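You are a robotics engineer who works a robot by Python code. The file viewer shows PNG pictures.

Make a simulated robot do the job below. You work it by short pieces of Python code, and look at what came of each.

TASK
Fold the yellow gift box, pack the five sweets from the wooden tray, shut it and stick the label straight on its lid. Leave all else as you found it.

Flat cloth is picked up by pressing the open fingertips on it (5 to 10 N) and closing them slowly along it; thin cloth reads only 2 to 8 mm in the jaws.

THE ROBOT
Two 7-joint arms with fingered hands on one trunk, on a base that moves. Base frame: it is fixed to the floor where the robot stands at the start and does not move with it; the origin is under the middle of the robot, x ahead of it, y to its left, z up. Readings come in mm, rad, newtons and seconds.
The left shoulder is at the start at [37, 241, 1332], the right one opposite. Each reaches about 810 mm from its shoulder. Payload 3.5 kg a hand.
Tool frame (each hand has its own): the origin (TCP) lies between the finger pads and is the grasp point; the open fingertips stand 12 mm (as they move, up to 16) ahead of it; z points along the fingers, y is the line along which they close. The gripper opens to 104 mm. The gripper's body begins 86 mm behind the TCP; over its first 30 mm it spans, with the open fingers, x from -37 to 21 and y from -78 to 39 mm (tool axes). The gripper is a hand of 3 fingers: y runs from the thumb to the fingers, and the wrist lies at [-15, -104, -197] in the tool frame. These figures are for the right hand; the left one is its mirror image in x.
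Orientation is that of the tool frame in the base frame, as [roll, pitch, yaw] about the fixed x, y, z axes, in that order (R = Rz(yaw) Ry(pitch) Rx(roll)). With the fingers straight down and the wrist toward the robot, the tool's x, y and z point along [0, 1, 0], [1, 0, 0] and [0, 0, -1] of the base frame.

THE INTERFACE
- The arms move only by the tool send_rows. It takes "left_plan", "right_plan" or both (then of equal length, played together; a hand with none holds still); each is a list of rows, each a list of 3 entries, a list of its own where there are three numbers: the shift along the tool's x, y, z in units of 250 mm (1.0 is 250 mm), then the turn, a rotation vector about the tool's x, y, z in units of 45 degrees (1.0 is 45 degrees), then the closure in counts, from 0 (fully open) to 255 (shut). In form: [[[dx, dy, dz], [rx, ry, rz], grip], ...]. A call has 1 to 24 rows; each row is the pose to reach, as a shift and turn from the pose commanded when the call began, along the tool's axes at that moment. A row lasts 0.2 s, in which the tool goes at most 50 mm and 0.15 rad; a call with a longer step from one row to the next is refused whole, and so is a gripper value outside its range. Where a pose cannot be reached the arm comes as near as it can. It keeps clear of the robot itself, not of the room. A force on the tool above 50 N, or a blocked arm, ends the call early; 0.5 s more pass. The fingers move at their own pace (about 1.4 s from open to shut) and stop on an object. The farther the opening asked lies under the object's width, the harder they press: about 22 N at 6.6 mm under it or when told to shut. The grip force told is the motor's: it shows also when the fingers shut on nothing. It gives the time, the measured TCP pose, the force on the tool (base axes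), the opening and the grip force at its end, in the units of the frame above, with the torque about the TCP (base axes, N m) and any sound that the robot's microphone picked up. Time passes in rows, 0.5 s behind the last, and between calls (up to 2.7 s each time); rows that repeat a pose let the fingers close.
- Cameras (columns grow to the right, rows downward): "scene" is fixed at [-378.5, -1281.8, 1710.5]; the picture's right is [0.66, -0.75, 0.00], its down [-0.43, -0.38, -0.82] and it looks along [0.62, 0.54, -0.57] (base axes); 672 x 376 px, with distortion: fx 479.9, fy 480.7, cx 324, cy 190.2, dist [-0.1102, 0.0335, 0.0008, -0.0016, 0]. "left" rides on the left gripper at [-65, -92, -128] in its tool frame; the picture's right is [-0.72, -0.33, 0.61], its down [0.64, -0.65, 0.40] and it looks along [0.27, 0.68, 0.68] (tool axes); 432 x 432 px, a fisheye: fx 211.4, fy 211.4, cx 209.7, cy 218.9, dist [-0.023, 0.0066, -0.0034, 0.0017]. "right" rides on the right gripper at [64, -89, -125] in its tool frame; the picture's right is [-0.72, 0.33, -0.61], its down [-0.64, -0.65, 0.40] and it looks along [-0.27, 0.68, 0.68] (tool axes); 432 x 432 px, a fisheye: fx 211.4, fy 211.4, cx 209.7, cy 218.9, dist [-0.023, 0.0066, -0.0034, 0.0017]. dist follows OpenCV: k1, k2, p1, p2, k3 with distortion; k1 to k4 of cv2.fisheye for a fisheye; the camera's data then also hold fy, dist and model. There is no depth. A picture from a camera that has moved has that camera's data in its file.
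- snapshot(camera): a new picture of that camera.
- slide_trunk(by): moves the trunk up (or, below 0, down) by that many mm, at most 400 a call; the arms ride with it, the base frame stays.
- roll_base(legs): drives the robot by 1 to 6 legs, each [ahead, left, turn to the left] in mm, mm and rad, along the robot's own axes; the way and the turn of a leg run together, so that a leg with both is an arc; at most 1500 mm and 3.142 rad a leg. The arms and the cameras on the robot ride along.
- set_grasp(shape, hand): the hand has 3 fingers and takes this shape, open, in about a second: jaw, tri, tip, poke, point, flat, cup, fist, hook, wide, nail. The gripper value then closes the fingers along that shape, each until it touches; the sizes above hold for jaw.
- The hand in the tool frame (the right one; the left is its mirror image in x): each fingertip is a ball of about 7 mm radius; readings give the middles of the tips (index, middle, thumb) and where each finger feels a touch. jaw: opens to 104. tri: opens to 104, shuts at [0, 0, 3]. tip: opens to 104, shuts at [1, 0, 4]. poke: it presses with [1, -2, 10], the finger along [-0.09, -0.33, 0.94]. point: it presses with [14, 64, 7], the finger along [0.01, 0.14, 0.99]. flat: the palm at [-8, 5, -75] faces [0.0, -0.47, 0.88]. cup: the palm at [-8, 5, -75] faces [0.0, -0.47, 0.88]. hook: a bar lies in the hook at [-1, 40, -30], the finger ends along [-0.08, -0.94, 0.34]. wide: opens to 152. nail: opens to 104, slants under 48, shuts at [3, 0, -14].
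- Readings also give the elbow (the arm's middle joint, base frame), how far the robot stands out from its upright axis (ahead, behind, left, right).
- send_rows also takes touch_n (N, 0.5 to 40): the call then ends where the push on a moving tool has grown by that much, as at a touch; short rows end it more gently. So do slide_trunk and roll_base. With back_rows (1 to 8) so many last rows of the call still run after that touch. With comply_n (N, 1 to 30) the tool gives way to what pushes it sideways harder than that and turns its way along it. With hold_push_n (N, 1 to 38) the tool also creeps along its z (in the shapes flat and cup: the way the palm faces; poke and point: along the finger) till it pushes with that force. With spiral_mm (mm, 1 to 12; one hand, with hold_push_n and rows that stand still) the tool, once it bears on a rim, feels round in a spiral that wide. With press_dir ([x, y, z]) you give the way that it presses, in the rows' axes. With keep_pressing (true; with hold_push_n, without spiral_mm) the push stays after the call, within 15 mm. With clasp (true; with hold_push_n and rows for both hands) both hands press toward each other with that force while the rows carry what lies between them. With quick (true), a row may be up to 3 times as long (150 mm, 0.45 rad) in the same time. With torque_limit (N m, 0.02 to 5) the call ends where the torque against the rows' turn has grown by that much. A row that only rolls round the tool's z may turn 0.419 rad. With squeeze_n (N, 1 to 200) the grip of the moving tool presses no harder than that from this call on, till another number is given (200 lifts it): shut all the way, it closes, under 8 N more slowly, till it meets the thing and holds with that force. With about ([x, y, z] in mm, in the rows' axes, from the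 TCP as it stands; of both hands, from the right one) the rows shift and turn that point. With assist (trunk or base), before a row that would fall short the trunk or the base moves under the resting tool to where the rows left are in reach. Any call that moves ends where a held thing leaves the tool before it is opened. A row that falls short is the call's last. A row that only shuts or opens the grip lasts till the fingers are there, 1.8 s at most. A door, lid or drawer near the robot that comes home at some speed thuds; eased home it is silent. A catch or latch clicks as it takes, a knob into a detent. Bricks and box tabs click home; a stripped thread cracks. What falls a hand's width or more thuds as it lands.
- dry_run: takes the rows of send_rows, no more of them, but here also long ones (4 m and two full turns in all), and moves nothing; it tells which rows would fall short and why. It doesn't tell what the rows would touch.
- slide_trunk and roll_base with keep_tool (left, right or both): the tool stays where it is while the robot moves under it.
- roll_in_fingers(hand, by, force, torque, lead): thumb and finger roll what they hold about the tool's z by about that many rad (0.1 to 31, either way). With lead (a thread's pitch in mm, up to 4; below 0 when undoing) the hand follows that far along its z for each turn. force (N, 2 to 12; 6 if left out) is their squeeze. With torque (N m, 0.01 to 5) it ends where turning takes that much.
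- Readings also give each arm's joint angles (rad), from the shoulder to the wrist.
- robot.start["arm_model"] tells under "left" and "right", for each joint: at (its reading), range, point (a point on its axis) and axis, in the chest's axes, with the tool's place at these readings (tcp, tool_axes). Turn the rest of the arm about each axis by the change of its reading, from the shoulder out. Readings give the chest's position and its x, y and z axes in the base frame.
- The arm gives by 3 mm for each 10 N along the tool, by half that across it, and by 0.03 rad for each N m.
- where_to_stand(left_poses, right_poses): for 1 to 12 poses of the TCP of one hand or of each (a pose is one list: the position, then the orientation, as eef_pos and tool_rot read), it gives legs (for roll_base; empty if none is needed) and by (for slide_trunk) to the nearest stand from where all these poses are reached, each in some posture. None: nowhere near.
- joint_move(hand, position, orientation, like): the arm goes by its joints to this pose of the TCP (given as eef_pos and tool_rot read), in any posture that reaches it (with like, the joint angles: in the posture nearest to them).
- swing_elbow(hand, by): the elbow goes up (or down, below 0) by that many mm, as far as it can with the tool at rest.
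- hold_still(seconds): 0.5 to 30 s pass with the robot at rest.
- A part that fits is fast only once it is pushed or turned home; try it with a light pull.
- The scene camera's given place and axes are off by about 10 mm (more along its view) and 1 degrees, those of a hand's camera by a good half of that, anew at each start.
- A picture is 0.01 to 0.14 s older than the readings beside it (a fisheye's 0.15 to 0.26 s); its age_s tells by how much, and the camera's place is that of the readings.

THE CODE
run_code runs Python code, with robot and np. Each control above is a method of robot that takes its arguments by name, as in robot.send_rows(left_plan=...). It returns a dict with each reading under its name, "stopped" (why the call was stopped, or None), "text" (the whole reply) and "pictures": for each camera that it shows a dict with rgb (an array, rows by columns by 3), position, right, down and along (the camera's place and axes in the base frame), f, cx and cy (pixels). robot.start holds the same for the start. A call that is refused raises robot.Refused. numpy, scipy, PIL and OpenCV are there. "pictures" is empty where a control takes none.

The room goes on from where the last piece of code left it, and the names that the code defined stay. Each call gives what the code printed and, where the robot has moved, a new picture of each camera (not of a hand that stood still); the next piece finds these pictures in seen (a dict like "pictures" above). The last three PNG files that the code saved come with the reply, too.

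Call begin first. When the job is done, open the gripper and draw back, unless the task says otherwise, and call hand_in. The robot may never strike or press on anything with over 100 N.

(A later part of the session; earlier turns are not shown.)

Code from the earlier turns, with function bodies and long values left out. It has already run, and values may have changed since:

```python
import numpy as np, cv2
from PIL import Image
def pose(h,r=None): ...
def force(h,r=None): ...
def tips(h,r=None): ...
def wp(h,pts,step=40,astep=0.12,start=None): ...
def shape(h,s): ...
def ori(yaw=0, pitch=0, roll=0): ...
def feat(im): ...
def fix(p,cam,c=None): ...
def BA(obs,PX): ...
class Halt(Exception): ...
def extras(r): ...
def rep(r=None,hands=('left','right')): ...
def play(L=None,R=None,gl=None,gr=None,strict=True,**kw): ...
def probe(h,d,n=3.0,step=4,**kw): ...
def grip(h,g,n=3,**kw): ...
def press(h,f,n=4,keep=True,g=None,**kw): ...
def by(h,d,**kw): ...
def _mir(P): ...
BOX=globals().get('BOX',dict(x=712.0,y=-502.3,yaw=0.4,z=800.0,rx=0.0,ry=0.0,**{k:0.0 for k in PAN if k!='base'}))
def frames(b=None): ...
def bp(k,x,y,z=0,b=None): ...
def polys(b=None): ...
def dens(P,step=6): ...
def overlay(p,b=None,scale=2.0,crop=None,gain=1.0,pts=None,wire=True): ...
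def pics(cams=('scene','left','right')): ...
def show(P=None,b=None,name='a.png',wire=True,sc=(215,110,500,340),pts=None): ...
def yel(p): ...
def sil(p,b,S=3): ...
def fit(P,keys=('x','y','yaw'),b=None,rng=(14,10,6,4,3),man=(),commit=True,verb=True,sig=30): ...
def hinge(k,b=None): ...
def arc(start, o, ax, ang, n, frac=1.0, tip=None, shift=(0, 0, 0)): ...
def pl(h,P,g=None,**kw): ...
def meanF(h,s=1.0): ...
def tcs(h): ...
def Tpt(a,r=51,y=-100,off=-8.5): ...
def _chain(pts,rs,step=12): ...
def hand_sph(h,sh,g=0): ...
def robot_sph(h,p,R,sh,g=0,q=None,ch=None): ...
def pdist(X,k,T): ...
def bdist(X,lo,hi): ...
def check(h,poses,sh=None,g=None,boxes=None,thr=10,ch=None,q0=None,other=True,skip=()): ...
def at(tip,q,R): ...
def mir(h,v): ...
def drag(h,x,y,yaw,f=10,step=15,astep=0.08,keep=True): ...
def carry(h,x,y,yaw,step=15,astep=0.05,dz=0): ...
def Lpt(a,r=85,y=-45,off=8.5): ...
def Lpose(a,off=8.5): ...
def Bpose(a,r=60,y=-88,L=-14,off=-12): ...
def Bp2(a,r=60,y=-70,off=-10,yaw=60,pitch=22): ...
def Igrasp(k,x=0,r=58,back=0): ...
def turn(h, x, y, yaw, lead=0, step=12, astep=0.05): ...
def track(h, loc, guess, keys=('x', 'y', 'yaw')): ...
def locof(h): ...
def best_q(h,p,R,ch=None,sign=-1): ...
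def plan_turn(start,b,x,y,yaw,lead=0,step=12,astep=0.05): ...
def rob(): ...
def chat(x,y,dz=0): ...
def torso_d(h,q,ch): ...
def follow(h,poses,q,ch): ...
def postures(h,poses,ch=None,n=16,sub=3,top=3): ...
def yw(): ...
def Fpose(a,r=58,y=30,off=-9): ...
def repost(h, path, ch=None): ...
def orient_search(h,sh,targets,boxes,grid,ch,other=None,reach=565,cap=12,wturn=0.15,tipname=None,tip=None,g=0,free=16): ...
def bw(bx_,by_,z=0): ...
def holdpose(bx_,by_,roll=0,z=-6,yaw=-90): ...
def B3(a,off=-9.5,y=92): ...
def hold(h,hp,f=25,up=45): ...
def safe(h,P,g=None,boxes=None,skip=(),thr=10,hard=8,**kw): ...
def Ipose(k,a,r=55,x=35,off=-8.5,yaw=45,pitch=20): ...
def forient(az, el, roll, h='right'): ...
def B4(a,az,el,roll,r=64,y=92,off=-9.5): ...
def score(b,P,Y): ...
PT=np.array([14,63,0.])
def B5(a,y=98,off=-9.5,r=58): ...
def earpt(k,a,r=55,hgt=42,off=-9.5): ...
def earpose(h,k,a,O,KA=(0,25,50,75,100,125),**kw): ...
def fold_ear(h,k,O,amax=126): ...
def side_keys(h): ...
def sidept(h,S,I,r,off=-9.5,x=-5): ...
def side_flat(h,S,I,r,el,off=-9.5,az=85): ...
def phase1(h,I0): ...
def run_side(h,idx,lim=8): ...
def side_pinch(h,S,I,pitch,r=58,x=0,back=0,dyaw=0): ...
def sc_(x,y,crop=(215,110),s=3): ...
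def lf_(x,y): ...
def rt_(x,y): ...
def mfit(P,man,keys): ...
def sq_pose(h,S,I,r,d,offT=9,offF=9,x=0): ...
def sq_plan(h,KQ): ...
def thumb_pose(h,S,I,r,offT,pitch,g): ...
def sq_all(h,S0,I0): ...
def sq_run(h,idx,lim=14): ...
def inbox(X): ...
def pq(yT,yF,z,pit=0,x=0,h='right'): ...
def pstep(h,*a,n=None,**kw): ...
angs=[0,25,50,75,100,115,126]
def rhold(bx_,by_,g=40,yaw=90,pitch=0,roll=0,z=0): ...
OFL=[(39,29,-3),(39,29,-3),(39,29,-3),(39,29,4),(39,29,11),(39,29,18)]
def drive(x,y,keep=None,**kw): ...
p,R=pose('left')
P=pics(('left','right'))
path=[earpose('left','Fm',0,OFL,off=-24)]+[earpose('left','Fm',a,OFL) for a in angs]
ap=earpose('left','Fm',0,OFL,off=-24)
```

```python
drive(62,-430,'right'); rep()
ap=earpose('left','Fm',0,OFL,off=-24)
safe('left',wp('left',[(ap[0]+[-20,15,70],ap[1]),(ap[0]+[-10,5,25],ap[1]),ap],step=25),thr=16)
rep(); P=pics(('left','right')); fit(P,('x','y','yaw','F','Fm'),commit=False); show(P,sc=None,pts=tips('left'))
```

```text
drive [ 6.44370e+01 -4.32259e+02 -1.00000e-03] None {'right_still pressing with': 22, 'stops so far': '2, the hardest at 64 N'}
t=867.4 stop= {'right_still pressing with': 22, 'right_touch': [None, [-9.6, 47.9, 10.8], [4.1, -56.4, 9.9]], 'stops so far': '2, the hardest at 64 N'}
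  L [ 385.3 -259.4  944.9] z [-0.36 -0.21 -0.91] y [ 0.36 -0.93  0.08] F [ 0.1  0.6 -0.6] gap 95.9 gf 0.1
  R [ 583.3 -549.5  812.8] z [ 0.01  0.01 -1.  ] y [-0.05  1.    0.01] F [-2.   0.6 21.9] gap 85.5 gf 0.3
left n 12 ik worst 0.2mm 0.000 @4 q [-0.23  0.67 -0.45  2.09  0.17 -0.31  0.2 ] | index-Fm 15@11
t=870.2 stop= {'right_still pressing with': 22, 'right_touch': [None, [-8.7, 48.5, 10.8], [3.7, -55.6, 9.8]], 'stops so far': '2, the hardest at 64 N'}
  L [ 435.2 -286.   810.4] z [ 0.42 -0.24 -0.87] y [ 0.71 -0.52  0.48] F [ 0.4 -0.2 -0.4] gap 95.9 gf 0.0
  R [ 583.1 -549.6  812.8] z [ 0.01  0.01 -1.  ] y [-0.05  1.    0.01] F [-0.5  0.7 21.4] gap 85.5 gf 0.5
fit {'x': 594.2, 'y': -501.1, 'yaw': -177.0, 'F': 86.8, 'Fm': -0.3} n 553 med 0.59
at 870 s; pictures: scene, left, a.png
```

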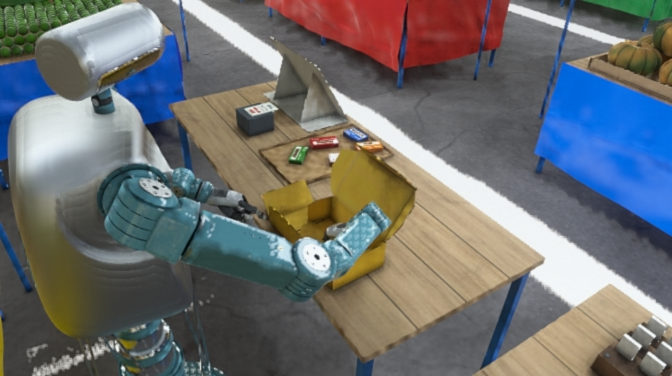

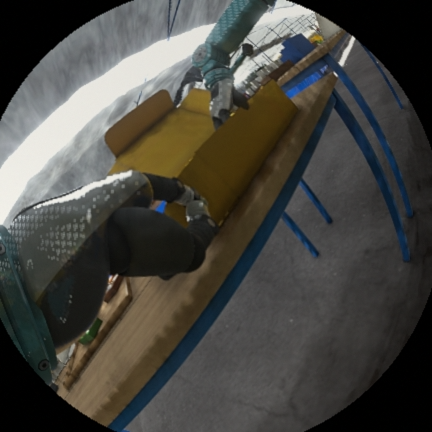

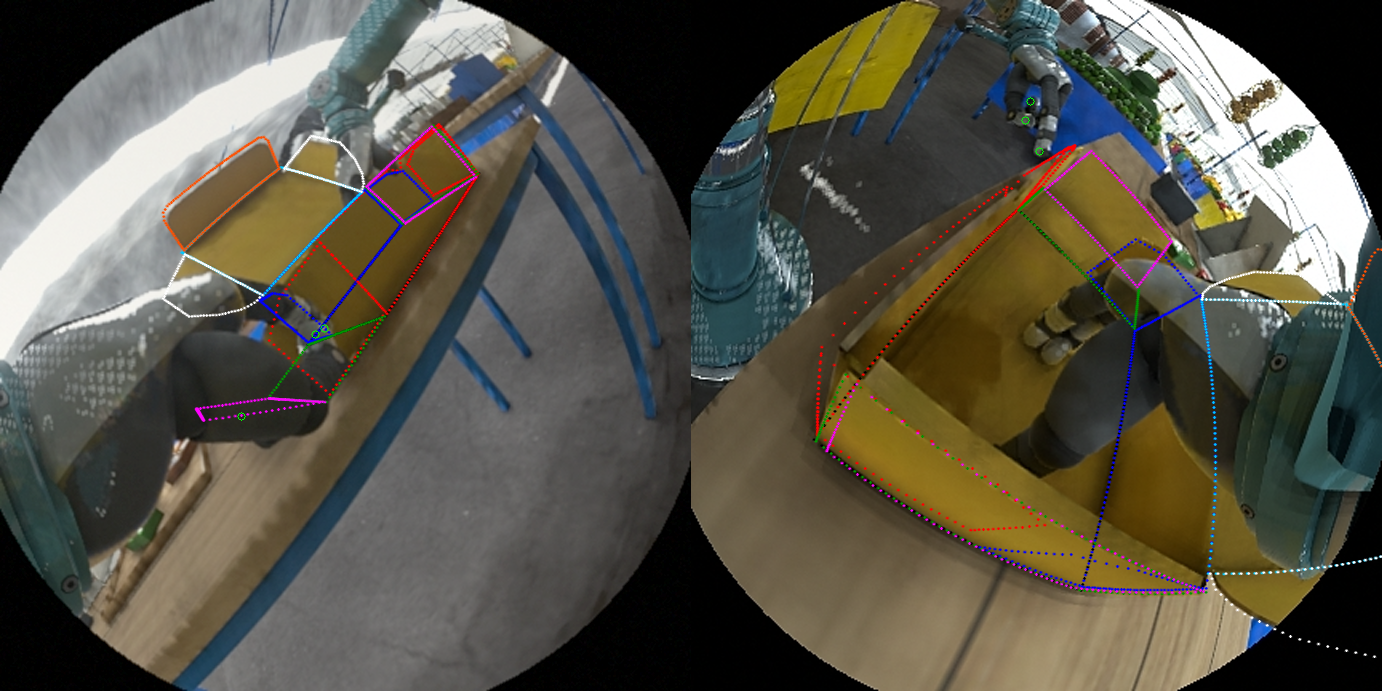

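```python
BOX.update(F=87,x=592.5)
Fsave=dict(BOX)
P=fold_ear('left','Fm',OFL); rep()
BOX.update(Fm=88,F=87)
p,R=pose('left'); safe('left',wp('left',[p+[-5,12,30],p+[-10,40,110]],step=20),thr=12)
P=pics(('left','right')); Image.fromarray(np.hstack([overlay(P['left'],None,3,(100,110,330,340),1.4,None,False),overlay(P['left'],None,3,(100,110,330,340),1.4,None,True)])).save('a.png')
Image.fromarray(np.hstack([overlay(P['right'],None,4,(160,70,330,240),1.3,None,False),overlay(P['right'],None,4,(160,70,330,240),1.3,None,True)])).save('b.png')
```

```text
left n 7 ik worst 0.1mm 0.001 @3 q [ 0.55  0.74 -1.12  1.69  0.93 -0.1   0.1 ] | index-Fm 1@3
0 [0.2 0.2 0.3] None None 
25 [-1.6 -0.1 -0.4] [ 8.4 -1.9 -3.6] None 
50 [-1.9  0.9  0.1] [ 3.3 -8.1 -1.9] None 
75 [ 0.   1.6 -0.1] [ 3.  -9.4 -1.2] None 
100 [0.4 1.  1.7] [ 2.1 -8.3 -0.3] None 
115 [-0.6  1.1  0.4] [ 1.2 -9.2 -0.3] None 
126 [0.8 1.  0.2] [ 1.3 -9.4 -0.9] None 
fit {'Fm': 116.7, 'F': 88.2} n 895 med 0.57
fit {'Fm': 85.5, 'F': 88.3} n 936 med 0.58
t=881.1 stop= {'right_still pressing with': 22, 'right_touch': [None, [-8.2, 47.9, 11.0], [4.5, -57.1, 10.1]], 'stops so far': '2, the hardest at 64 N'}
  L [ 516.3 -319.3  813.1] z [ 0.34 -0.36 -0.87] y [ 0.71 -0.51  0.49] F [-0.4  1.1 -0.8] gap 96.0 gf 0.1
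  R [ 583.2 -549.5  812.8] z [ 0.01  0.01 -1.  ] y [-0.05  1.    0.01] F [-1.7 -0.  20.9] gap 85.3 gf 0.3
left n 7 ik worst 0.0mm 0.000 @6 q [ 0.21  0.93 -0.54  2.17  0.69 -0.49  0.25] |
at 883 s; pictures: scene, left, a.png, b.png
```

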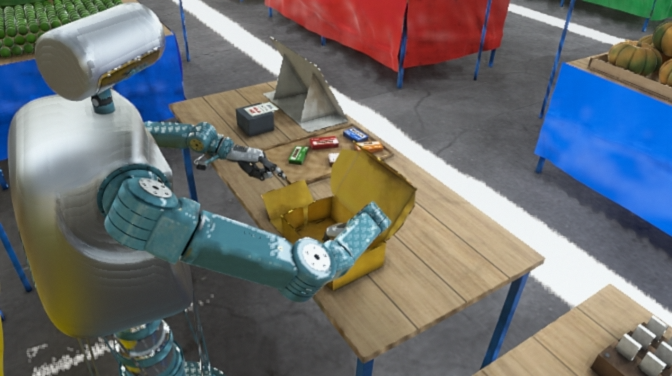

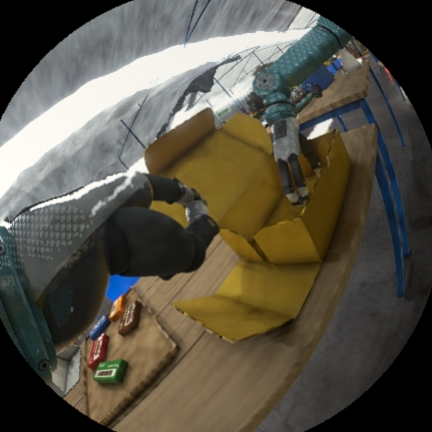

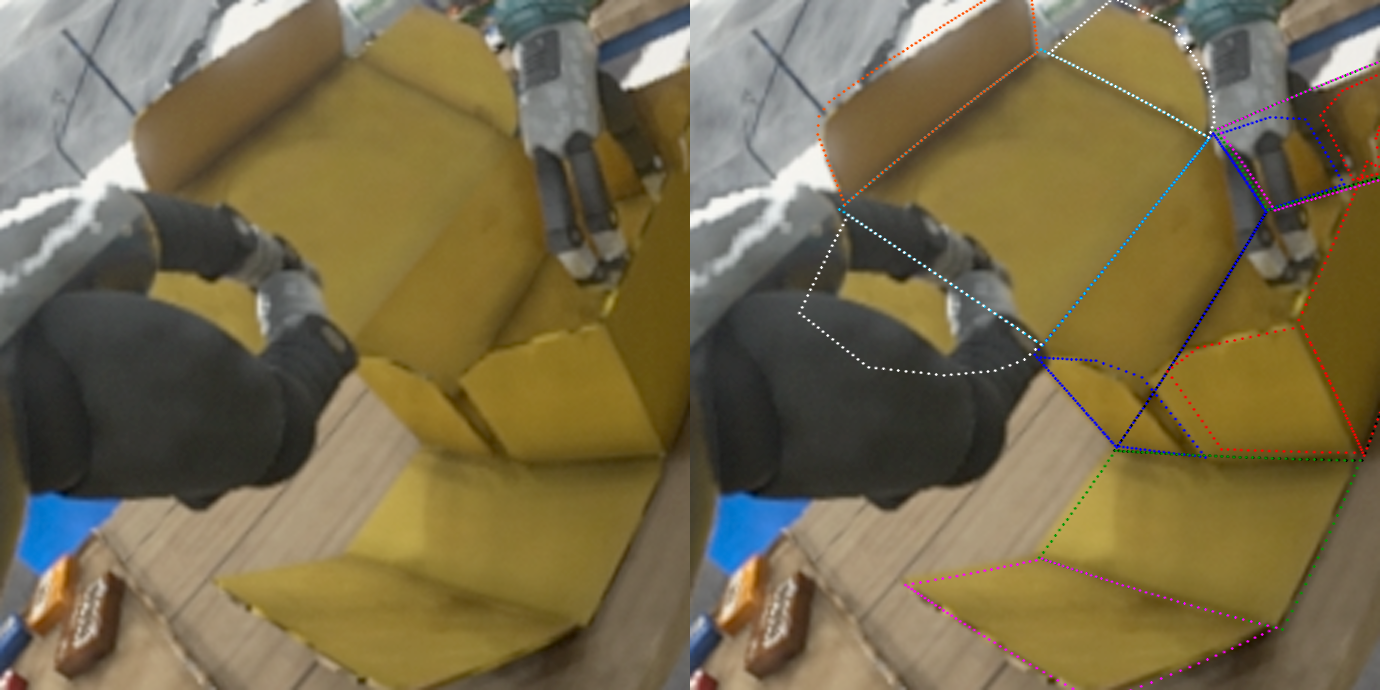

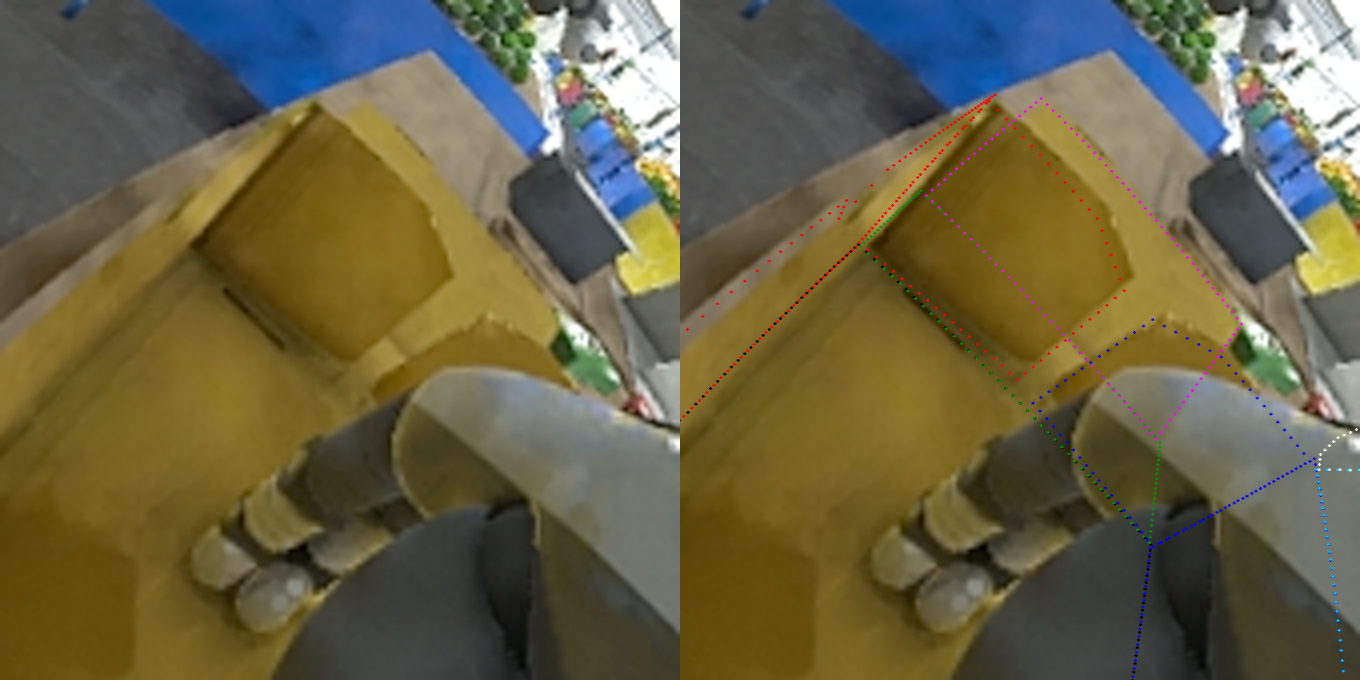

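```python
BOX.update(Fm=80,Bm=81,F=88)
def ep2(k,a,o,**kw): return at(mir('left',PT),earpt(k,a,**kw),ori(-o[0]+yw(),o[1],-o[2]))
def refold(k,o,amax,r=55,hgt=42):
    A=[68,85,100,115,126,amax]; path=[ep2(k,a,o,r=r,hgt=hgt) for a in A]
    check('left',path,boxes=[dict(BOX,**{k:max(a,80)}) for a in A],thr=9)
    return path
for o in ((39,29,18),(50,26,15),(60,24,15),(70,24,10),(80,24,0),(90,26,0)):
    print(o); refold('Fm',o,137); refold('Bm',o,137)
```

```text
(39, 29, 18)
left n 6 ik worst 0.1mm 0.001 @2 q [ 0.45  0.68 -0.99  1.7   1.03 -0.18 -0.07] | thumb-Fm -2@5, thumb-F -2@5, index-Fm 1@1, middle-Im 6@0
left n 6 ik worst 0.2mm 0.000 @5 q [ 1.06  0.64 -1.7   1.38  1.17  0.17  0.25] | thumb-Fm -9@5, thumb-Im 1@0, index-Bm 1@1, body-Im 2@4, middle-Im 6@0
(50, 26, 15)
left n 6 ik worst 0.0mm 0.000 @5 q [ 0.67  0.73 -1.16  1.62  1.68 -0.26 -0.66] | index-Fm 1@1, thumb-Im 3@0, thumb-Fm 7@5, middle-Im 7@0, thumb-F 8@5
left n 6 ik worst 0.2mm 0.000 @4 q [ 0.72  0.52 -0.96  1.25  1.86 -0.51 -0.96] | thumb-Im 0@0, index-Bm 1@1, thumb-Fm 2@5, middle-Im 6@0
(60, 24, 15)
left n 6 ik worst 0.0mm 0.000 @0 q [ 0.67  0.65 -1.01  1.47  1.85 -0.58 -0.95] | thumb-Im -2@0, index-Fm 1@1, middle-Im 7@0
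left n 6 ik worst 0.2mm 0.000 @4 q [ 0.81  0.43 -0.9   1.02  1.93 -0.8  -1.16] | thumb-Im -2@0, index-Bm 1@1, middle-Im 6@0
(70, 24, 10)
left n 6 ik worst 0.0mm 0.000 @1 q [ 0.71  0.6  -0.98  1.37  1.89 -0.74 -1.13] | thumb-Im -3@0, index-Fm 1@1
left n 6 ik worst 0.0mm 0.000 @1 q [ 0.89  0.35 -0.88  0.84  1.95 -0.96 -1.36] | thumb-Im -4@0, index-Bm 1@1, middle-Im 8@0
(80, 24, 0)
left n 6 ik worst 0.0mm 0.000 @0 q [ 0.75  0.59 -0.99  1.35  1.89 -0.76 -1.3 ] | thumb-Im -3@0, index-Fm 1@1
left n 6 ik worst 0.1mm 0.000 @0 q [ 0.92  0.34 -0.89  0.8   1.94 -0.98 -1.54] | thumb-Im -4@0, index-Bm 1@1
(90, 26, 0)
left n 6 ik worst 0.1mm 0.000 @0 q [ 0.8   0.45 -0.9   1.08  1.96 -1.04 -1.54] | thumb-Im -7@0, index-Fm 1@1
left n 6 ik worst 13.6mm 0.014 @0 q [ 1.04  0.14 -0.68  0.36  1.81 -1.28 -1.83] | thumb-Im -8@0, index-Bm 1@1
at 883 s; pictures: none, as the robot has not moved
```

```python
ch=chat(125,-430); oth=np.vstack(list(robot_sph('right',*pose('right'),'jaw',45).values()))
A=[72,90,110,125,137]
gr=[(-y+yw(),p_,-r_) for y in range(30,111,10) for p_ in range(-4,33,6) for r_ in range(-21,29,7)]
RF={}
for k in ('Fm','Bm'):
    tg=[earpt(k,a,55,48) for a in A]
    RF[k]=orient_search('left','point',tg,[dict(BOX,**{k:max(a,80)}) for a in A],gr,ch,other=oth,wturn=0.4)
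    postures('left',RF[k],ch,sub=1,top=2)
```

```text
point [((-47, 2, -28), 19), ((-47, 2, -28), 12), ((-47, 2, -28), 13), ((-47, 2, -28), 13), ((-47, 2, -28), 12)]
  left mar 0.71 torso 180 [ 0.65  0.87 -0.98  1.79  1.53 -0.82 -0.17] -> [ 0.69  0.74 -1.03  1.8   1.34 -0.82  0.03]
  left mar 0.71 torso 177 [ 0.6   0.85 -0.9   1.79  1.5  -0.86 -0.18] -> [ 0.64  0.71 -0.97  1.8   1.31 -0.86  0.01]
point [((-97, 14, 21), 14), ((-97, 14, 21), 12), ((-97, 14, 21), 12), ((-97, 14, 21), 12), ((-97, 14, 21), 11)]
  left mar 0.93 torso 187 [ 0.77  0.66 -0.88  1.38  1.76 -0.92 -1.61] -> [ 0.8   0.52 -0.91  1.35  1.63 -0.88 -1.49]
  left mar 0.96 torso 198 [ 0.85  0.7  -1.03  1.38  1.87 -0.84 -1.64] -> [ 0.87  0.56 -1.04  1.35  1.72 -0.81 -1.51]
at 883 s; pictures: none, as the robot has not moved
```

```python
p,R=pose('left'); safe('left',wp('left',[(p+[-30,40,10],RF['Fm'][0][1])]))
drive(125,-430,'right')
for k in ('Fm','Bm'):
    ap=RF[k][0]
    safe('left',wp('left',[(ap[0]+[0,15,75],ap[1]),ap],step=25),thr=10)
    for q_ in RF[k][1:]:
        r=pl('left',wp('left',[q_],step=8),touch_n=6); print(k,np.round(force('left'),1),tcs('left'),r['stopped'])
        if r['stopped']: raise Halt('touch')
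    pl('left',wp('left',RF[k][::-1][1:],step=12))
    BOX[k]=90
    safe('left',wp('left',[(ap[0]+[0,15,75],ap[1])],step=25),thr=10)
P=pics(('left','right')); Image.fromarray(np.hstack([overlay(P['left'],None,3,(100,110,330,340),1.4,None,False),overlay(P['left'],None,3,(100,110,330,340),1.4,None,True)])).save('a.png')
Image.fromarray(np.hstack([overlay(P['right'],None,4,(160,70,330,240),1.3,None,False),overlay(P['right'],None,4,(160,70,330,240),1.3,None,True)])).save('b.png')
```

```text
left n 6 ik worst 0.0mm 0.000 @0 q [ 0.73  1.03 -0.8   1.83  1.74 -1.02 -0.21] | 
drive [ 1.22563e+02 -4.26729e+02 -2.00000e-03] None {'right_still pressing with': 22, 'stops so far': '2, the hardest at 64 N'}
left n 7 ik worst 0.0mm 0.000 @6 q [ 0.6   0.85 -0.89  1.79  1.49 -0.87 -0.17] | index-Fm 9@6
Fm [ 0.6  0.2 -0.6] [None, None, None] None
Fm [0.1 0.3 0.1] [array([-1.1, -9. , -1.8]), None, None] None
Fm [ 0.7  0.7 -0.8] [array([-0.3, -9.5, -2.6]), None, None] None
Fm [0.2 1.1 0.1] [array([-0.8, -7.5, -3.3]), None, None] None
left n 4 ik worst 0.0mm 0.000 @0 q [ 0.67  0.95 -0.8   1.95  1.55 -0.98 -0.04] | 
left n 14 ik worst 0.0mm 0.000 @13 q [ 0.71  0.62 -0.76  1.39  1.67 -0.99 -1.59] | index-Bm 9@13
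Bm [ 0.3 -0.9  0. ] [None, None, None] None
Bm [-0.2  0.2  0.1] [array([ 4.6, -6.8, -2.3]), None, None] None
Bm [-0.4  1.  -0.6] [array([ 3.6, -8.4, -0.7]), None, None] None
Bm [-0.4  1.2  0.3] [array([ 4. , -6.6, -1.1]), None, None] None
left n 4 ik worst 0.0mm 0.000 @0 q [ 0.79  0.72 -0.73  1.55  1.69 -1.06 -1.42] |
at 908 s; pictures: scene, left, a.png, b.png
```

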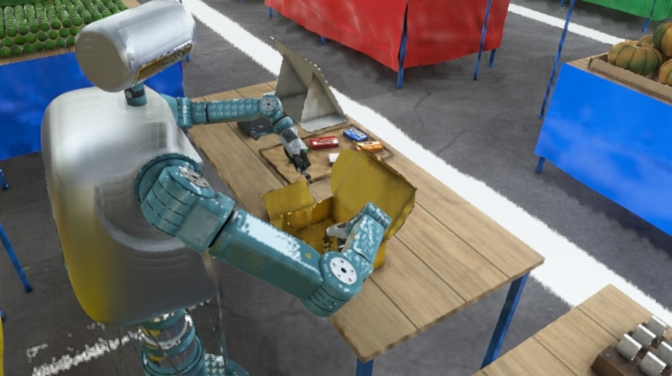

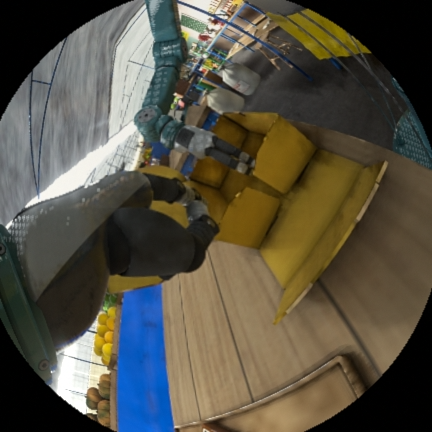

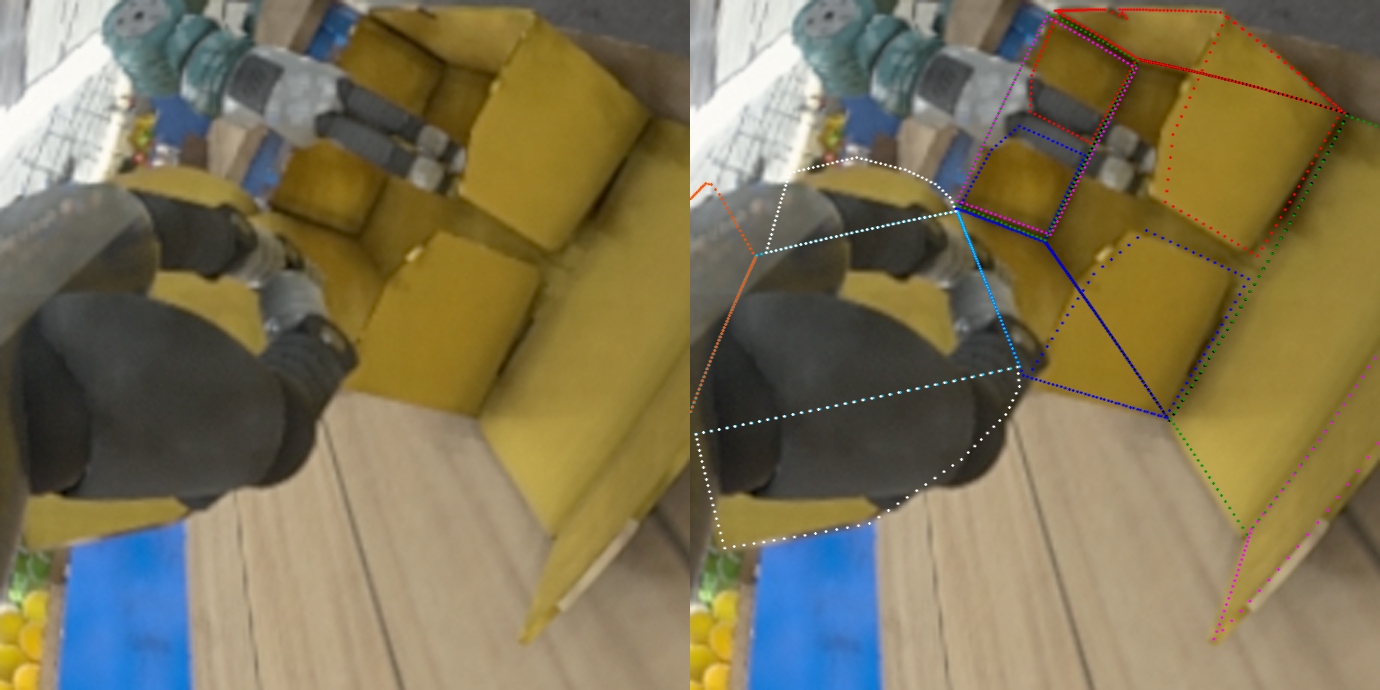

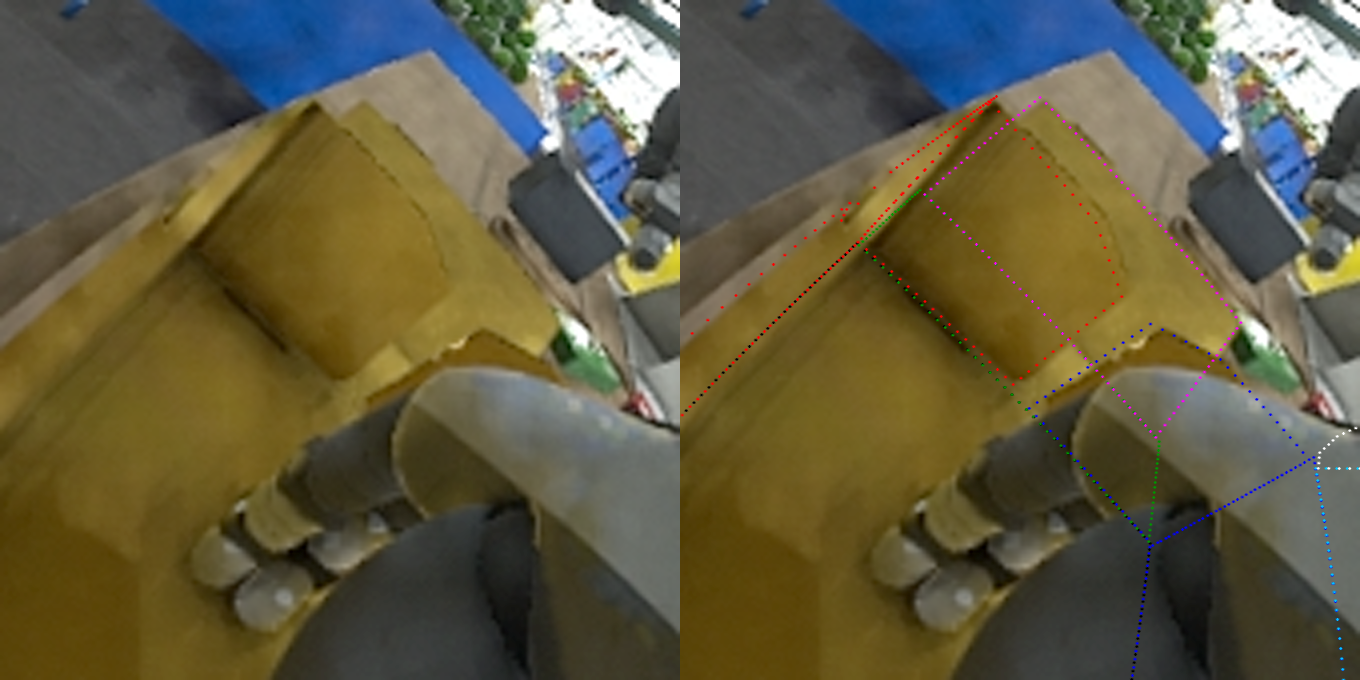

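```python
BOX.update(Fm=92,Bm=92,Im=44,Sm=0,F=88.5)
KS=[(0,44,44),(1,68,22),(2,92,0),(4,120,-24),(15,108,-26),(30,96,-28),(45,88,-32),(60,80,-37),(75,74,-42),(87,70,-46)]
pp=[side_pinch('left',*k) for k in KS]; pre=side_pinch('left',0,44,44,back=55)
q=postures('left',[pre[0]]+[a[0] for a in pp],sub=1,top=3)
check('left',[pre[0],pp[0][0]],sh='jaw',g=165,thr=14)
check('left',[a[0] for a in pp],sh='jaw',g=250,boxes=[a[1] for a in pp],thr=14,skip=('Im',))
print(pre[0][0],pose('left')[0])
```

```text
left mar 0.28 torso 124 [ 0.58  0.71 -0.55  1.12  2.29 -1.42 -1.76] -> [ 1.38 -0.12 -1.5   1.    1.2  -1.65 -0.39]
  left mar 0.28 torso 124 [ 0.58  0.7  -0.54  1.12  2.28 -1.42 -1.76] -> [ 1.38 -0.12 -1.5   1.    1.2  -1.65 -0.39]
  left mar 0.28 torso 122 [ 0.55  0.65 -0.42  1.12  2.18 -1.47 -1.72] -> [ 1.35 -0.12 -1.46  1.    1.16 -1.67 -0.4 ]
left n 2 ik worst 0.2mm 0.000 @1 q [ 0.58  0.58 -0.55  1.02  2.21 -1.39 -1.83] | 
left n 10 ik worst 0.0mm 0.000 @8 q [ 1.38 -0.12 -1.51  1.    1.21 -1.64 -0.39] | middle-Bm -1@3, index-Fm 3@3, index-Bm 7@3, index-other 12@9, middle-Fm 12@3, body-other 13@9
[ 577.58802491 -216.82027306  881.85387451] [ 639.14972196 -275.5396939   914.2       ]
at 908 s; pictures: none, as the robot has not moved
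```

```python
KS=[(0,44,44),(1,68,22),(1,92,2),(1,117,-14),(15,104,-20),(30,95,-26),(45,88,-32),(60,80,-37),(75,74,-42),(87,70,-46)]
pp=[side_pinch('left',*k) for k in KS]
check('left',[a[0] for a in pp],sh='jaw',g=250,boxes=[a[1] for a in pp],thr=14,skip=('Im',))
p,R=pose('left'); safe('left',wp('left',[(p+[-40,60,30],R)],step=25))
shape('left','jaw')
safe('left',wp('left',[pre[0]],step=25),g=165,thr=14)
P=pics(); fit(P,('x','y','yaw','Im'),commit=False); show(P,pts=tips('left'))
```

```text
left n 10 ik worst 0.1mm 0.000 @2 q [ 1.38 -0.12 -1.5   1.    1.21 -1.64 -0.39] | middle-Bm 10@3, index-other 12@9, body-other 13@9, index-Fm 13@3
left n 4 ik worst 0.0mm 0.000 @3 q [ 0.69  0.95 -0.63  1.73  1.84 -1.08 -1.44] | 
left n 6 ik worst 0.0mm 0.000 @5 q [ 0.56  0.67 -0.47  1.12  2.22 -1.45 -1.74] | 
fit {'x': 592.2, 'y': -501.4, 'yaw': -177.1, 'Im': 44.7} n 802 med 0.55
at 912 s; pictures: scene, left, a.png, as.png
```

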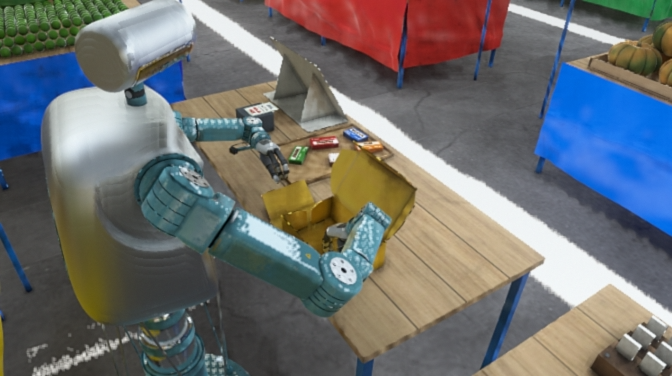

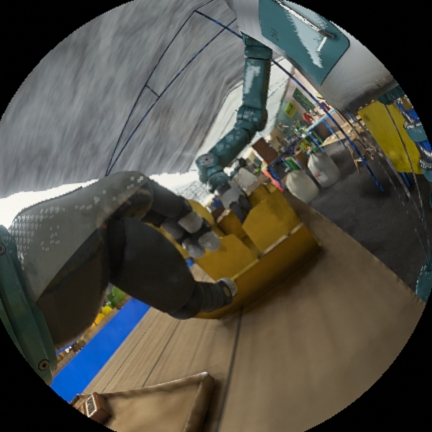

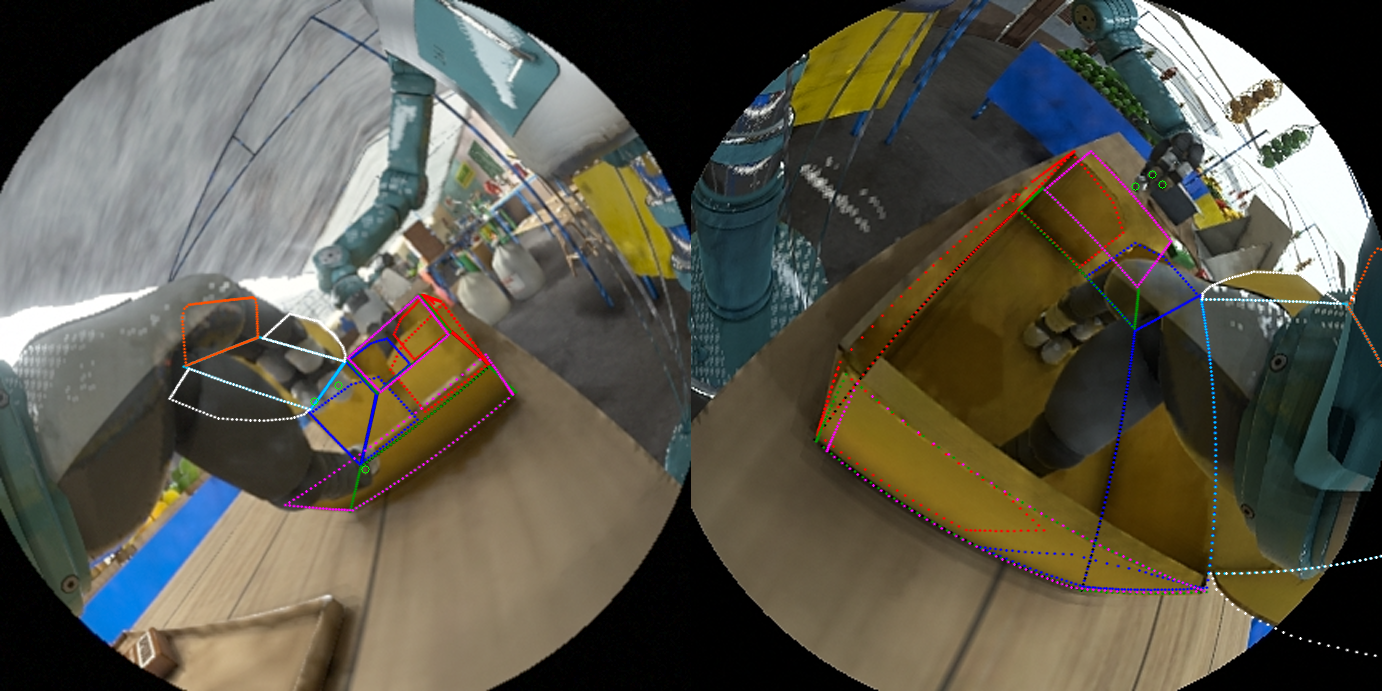

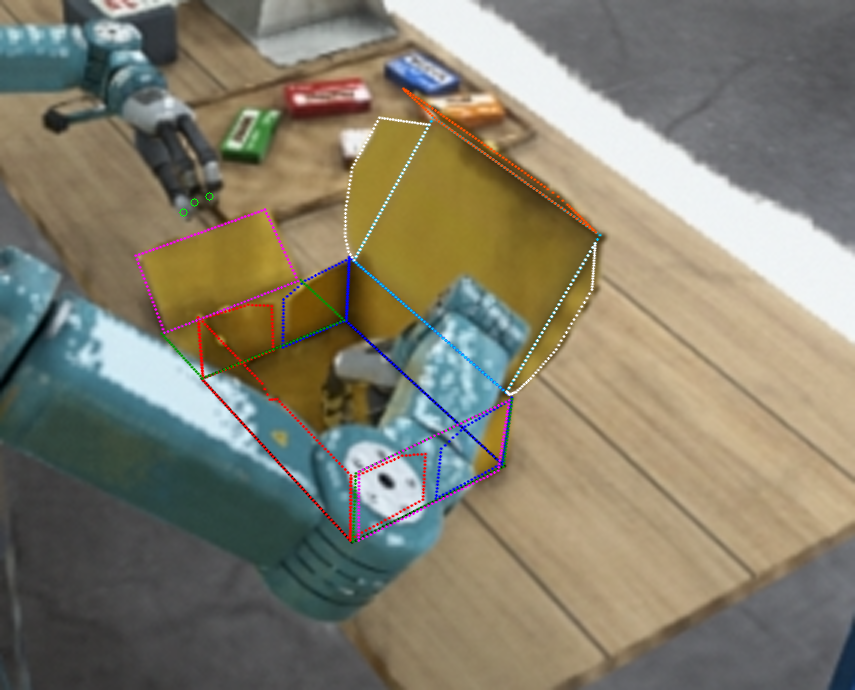

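```python
h='left'
r=pl(h,wp(h,[pp[0][0]],step=10),touch_n=4); print(r['stopped'],tcs(h))
r=grip(h,255,4,squeeze_n=14); rep(hands=[h])
def arc(h,KS,i0,i1,lim=12):
    for i in range(i0+1,i1+1):
        sub=[side_pinch(h,*(np.array(KS[i-1])*(1-t)+np.array(KS[i])*t))[0] for t in (1/3,2/3,1)]
        r=pl(h,wp(h,sub,step=8,astep=0.07)); print(KS[i],np.round(force(h),1),r[h+'_finger_gap'],r[h+'_grasp_force'],np.round(force('right' if h=='left' else 'left'),1))
        BOX.update(side_pinch(h,*KS[i])[1])
        if np.linalg.norm(force(h))>lim: break
arc(h,KS,0,3)
P=pics(); show(P,pts=tips('left'))
```

```text
None [None, None, None]
t=916.6 stop= {'left_mean force': [-0.2, -0.06, 0.1], 'left_touch': [[-3.4, -1.6, 4.5], [10.4, -1.8, 4.2], [1.3, -5.0, 1.8]], 'right_mean force': [-1.32, 0.71, 22.23], 'right_still pressing with': 22, 'right_touch': [[5.7, 48.9, 10.8], [-8.8, 47.8, 10.0], [3.5, -57.2, 9.4]], 'stops so far': '2, the hardest at 64 N'}
  L [ 578.7 -255.1  842.2] z [ 0.04 -0.69 -0.72] y [ 0.03 -0.72  0.7 ] F [-2.1 -1.   0.3] gap 0.0 gf 14.1
(1, 68, 22) [-0.6  1.9  0.8] 0.0 14.3 [-1.8  0.4 22.2]
(1, 92, 2) [1.4 1.4 0.9] 0.0 14.6 [-1.1 -0.3 22.6]
(1, 117, -14) [-0.8  2.3  0.9] 0.0 13.9 [-1.2 -0.5 20.6]
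at 921 s; pictures: scene, left, a.png, as.png
```

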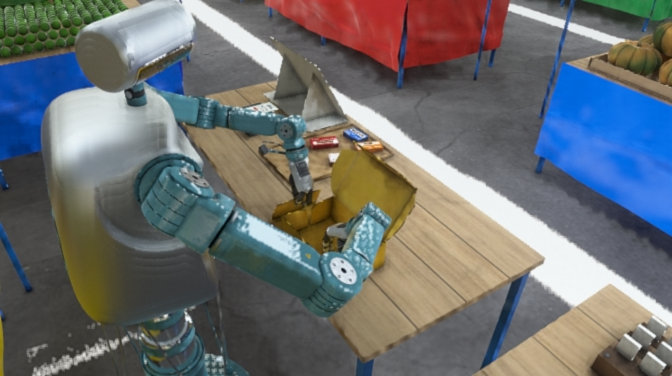

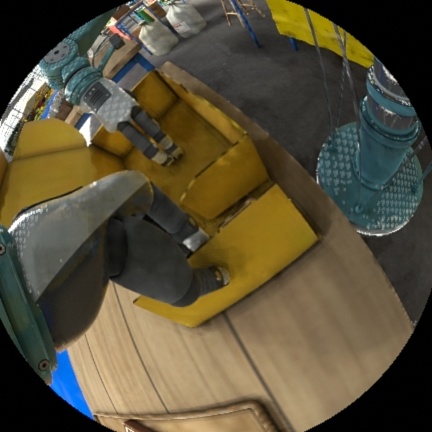

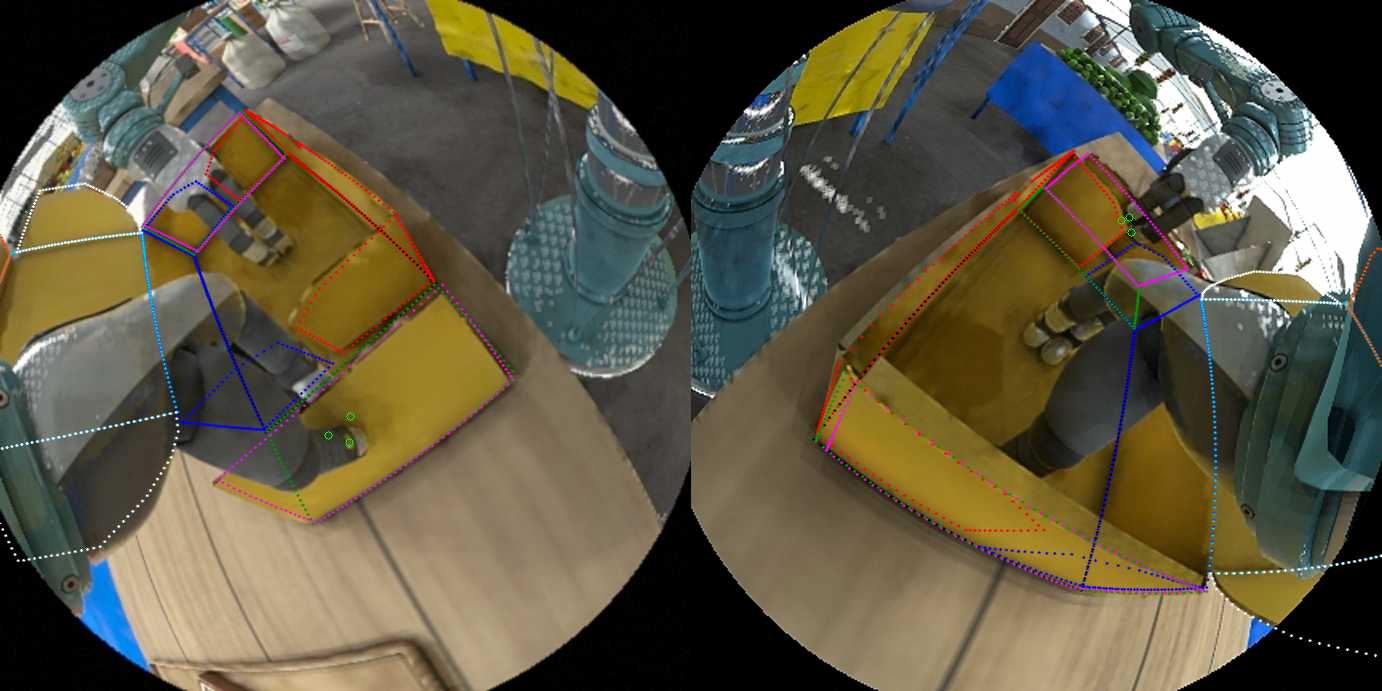

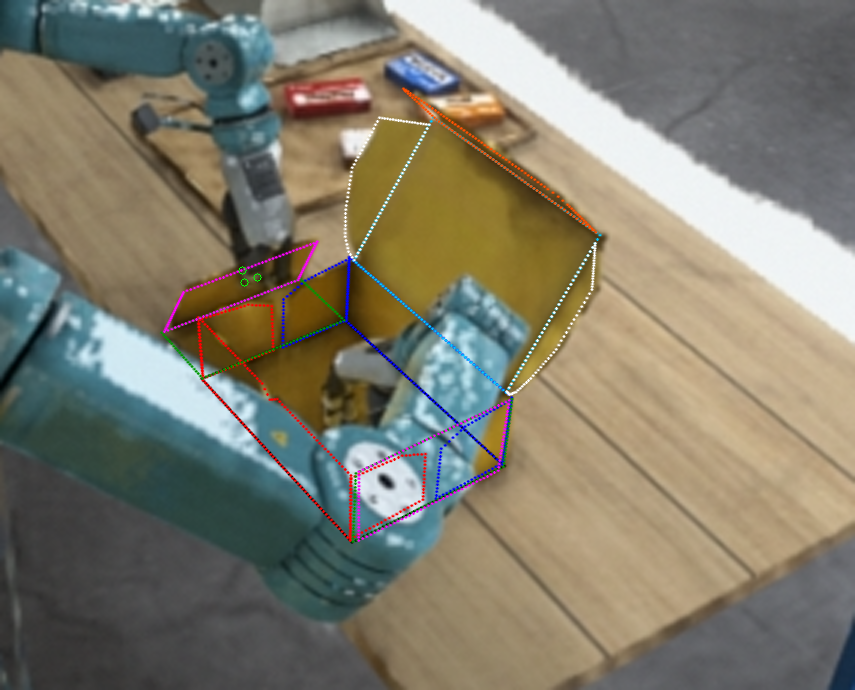

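```python
arc(h,KS,3,9)
P=pics(); show(P,pts=tips('left'))
```

```text
(15, 104, -20) [ 1.9  1.4 -0.9] 0.0 14.4 [-0.9 -0.1 22.1]
(30, 95, -26) [ 2.2  1.8 -1.1] 0.0 13.8 [-1.4  0.8 23. ]
(45, 88, -32) [-1.7  2.  -0.7] 0.0 13.6 [-1.1  0.8 21.7]
(60, 80, -37) [-0.8  2.5 -0.7] 0.0 13.6 [-2.2  0.1 21.7]
(75, 74, -42) [-1.2  1.4  1. ] 0.0 14.3 [-1.8  0.  22.4]
(87, 70, -46) [ 0.7 -0.1  2.3] 0.0 13.7 [-1.6 -0.2 21.7]
at 928 s; pictures: scene, left, a.png, as.png
```

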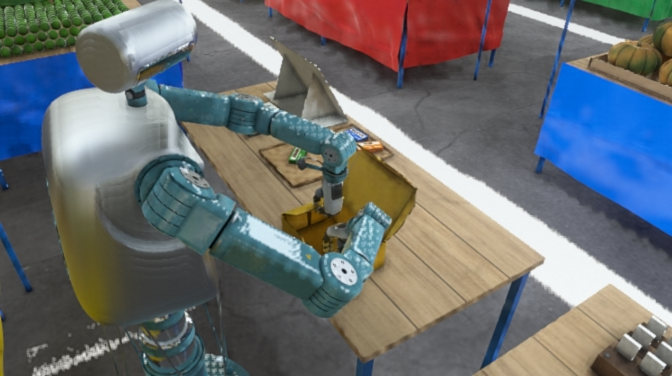

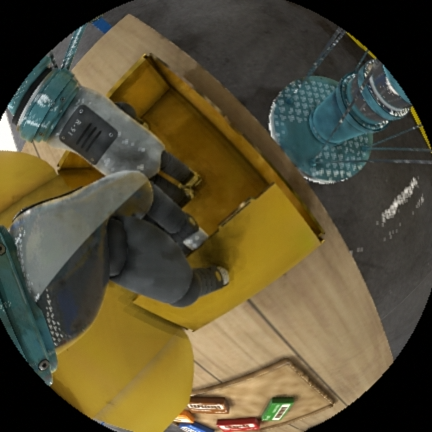

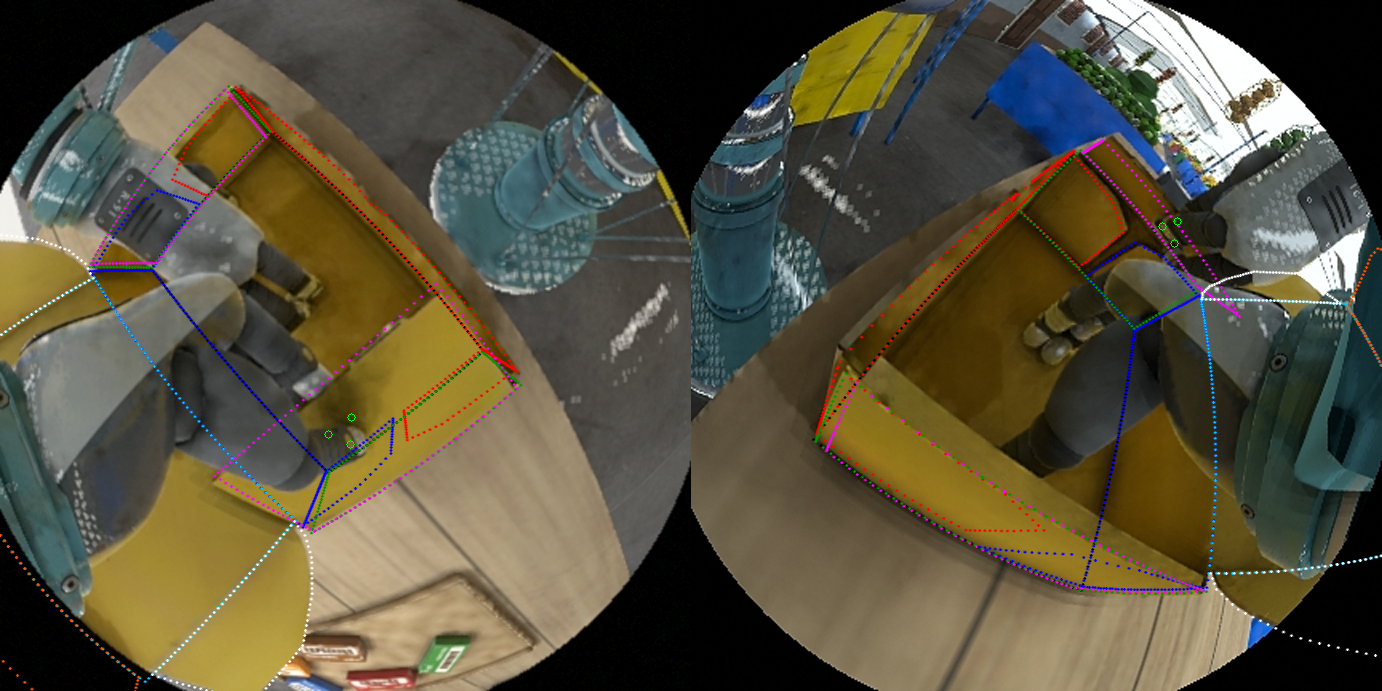

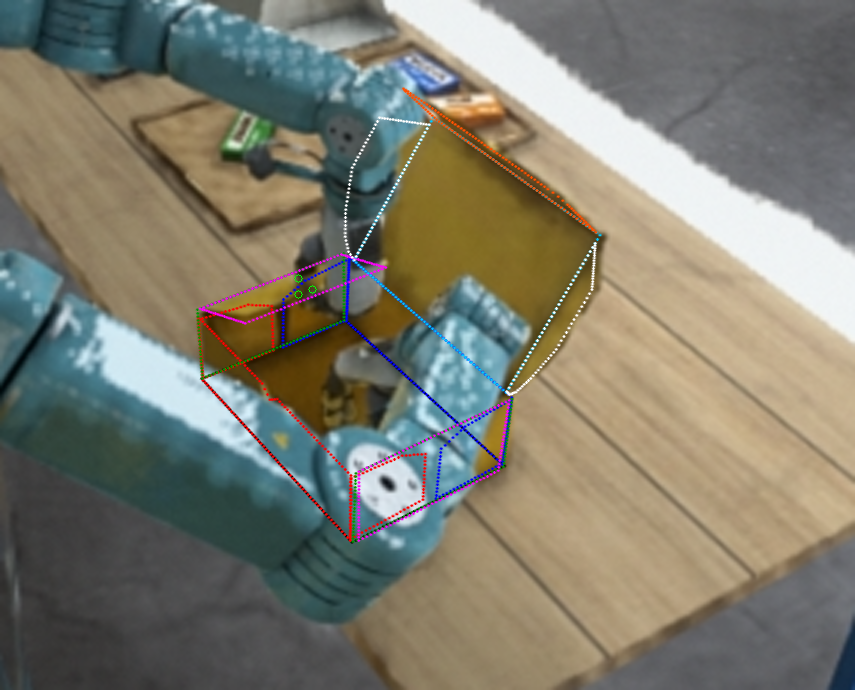

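```python
KB=[KS[-1],(75,75,-43),(63,80,-40)]
arc(h,KB,0,2)
r=grip(h,190,3); rep(hands=[h])
BOX.update(Sm=57,Im=82)
p,R=pose(h); safe(h,wp(h,[p-R[:,2]*48],step=12),thr=10)
P=pics(); fit(P,('Sm','Im')); show(P,pts=tips('left'))
```

```text
(75, 75, -43) [1.7 1.  1.3] 0.0 13.8 [-1.6  0.4 23.1]
(63, 80, -40) [2.2 0.2 0.7] 0.0 14.2 [-1.5  0.3 22.5]
t=932.0 stop= {'left_mean force': [0.95, -0.09, 0.23], 'right_mean force': [-1.04, 0.48, 22.02], 'right_still pressing with': 22, 'right_touch': [[5.9, 48.8, 11.0], [-8.2, 47.5, 10.8], [4.0, -57.2, 9.8]], 'stops so far': '2, the hardest at 64 N'}
  L [ 585.8 -386.   908.8] z [-0.03  0.64 -0.77] y [ 0.04 -0.77 -0.64] F [-0.5 -0.1 -0.1] gap 30.7 gf 0.0
left n 4 ik worst 0.2mm 0.000 @2 q [ 1.47  0.02 -1.5   1.22  1.34 -1.61 -0.33] | thumb-Im 8@0
fit {'Sm': 58.1, 'Im': 67.5} n 738 med 0.58
at 933 s; pictures: scene, left, a.png, as.png
```

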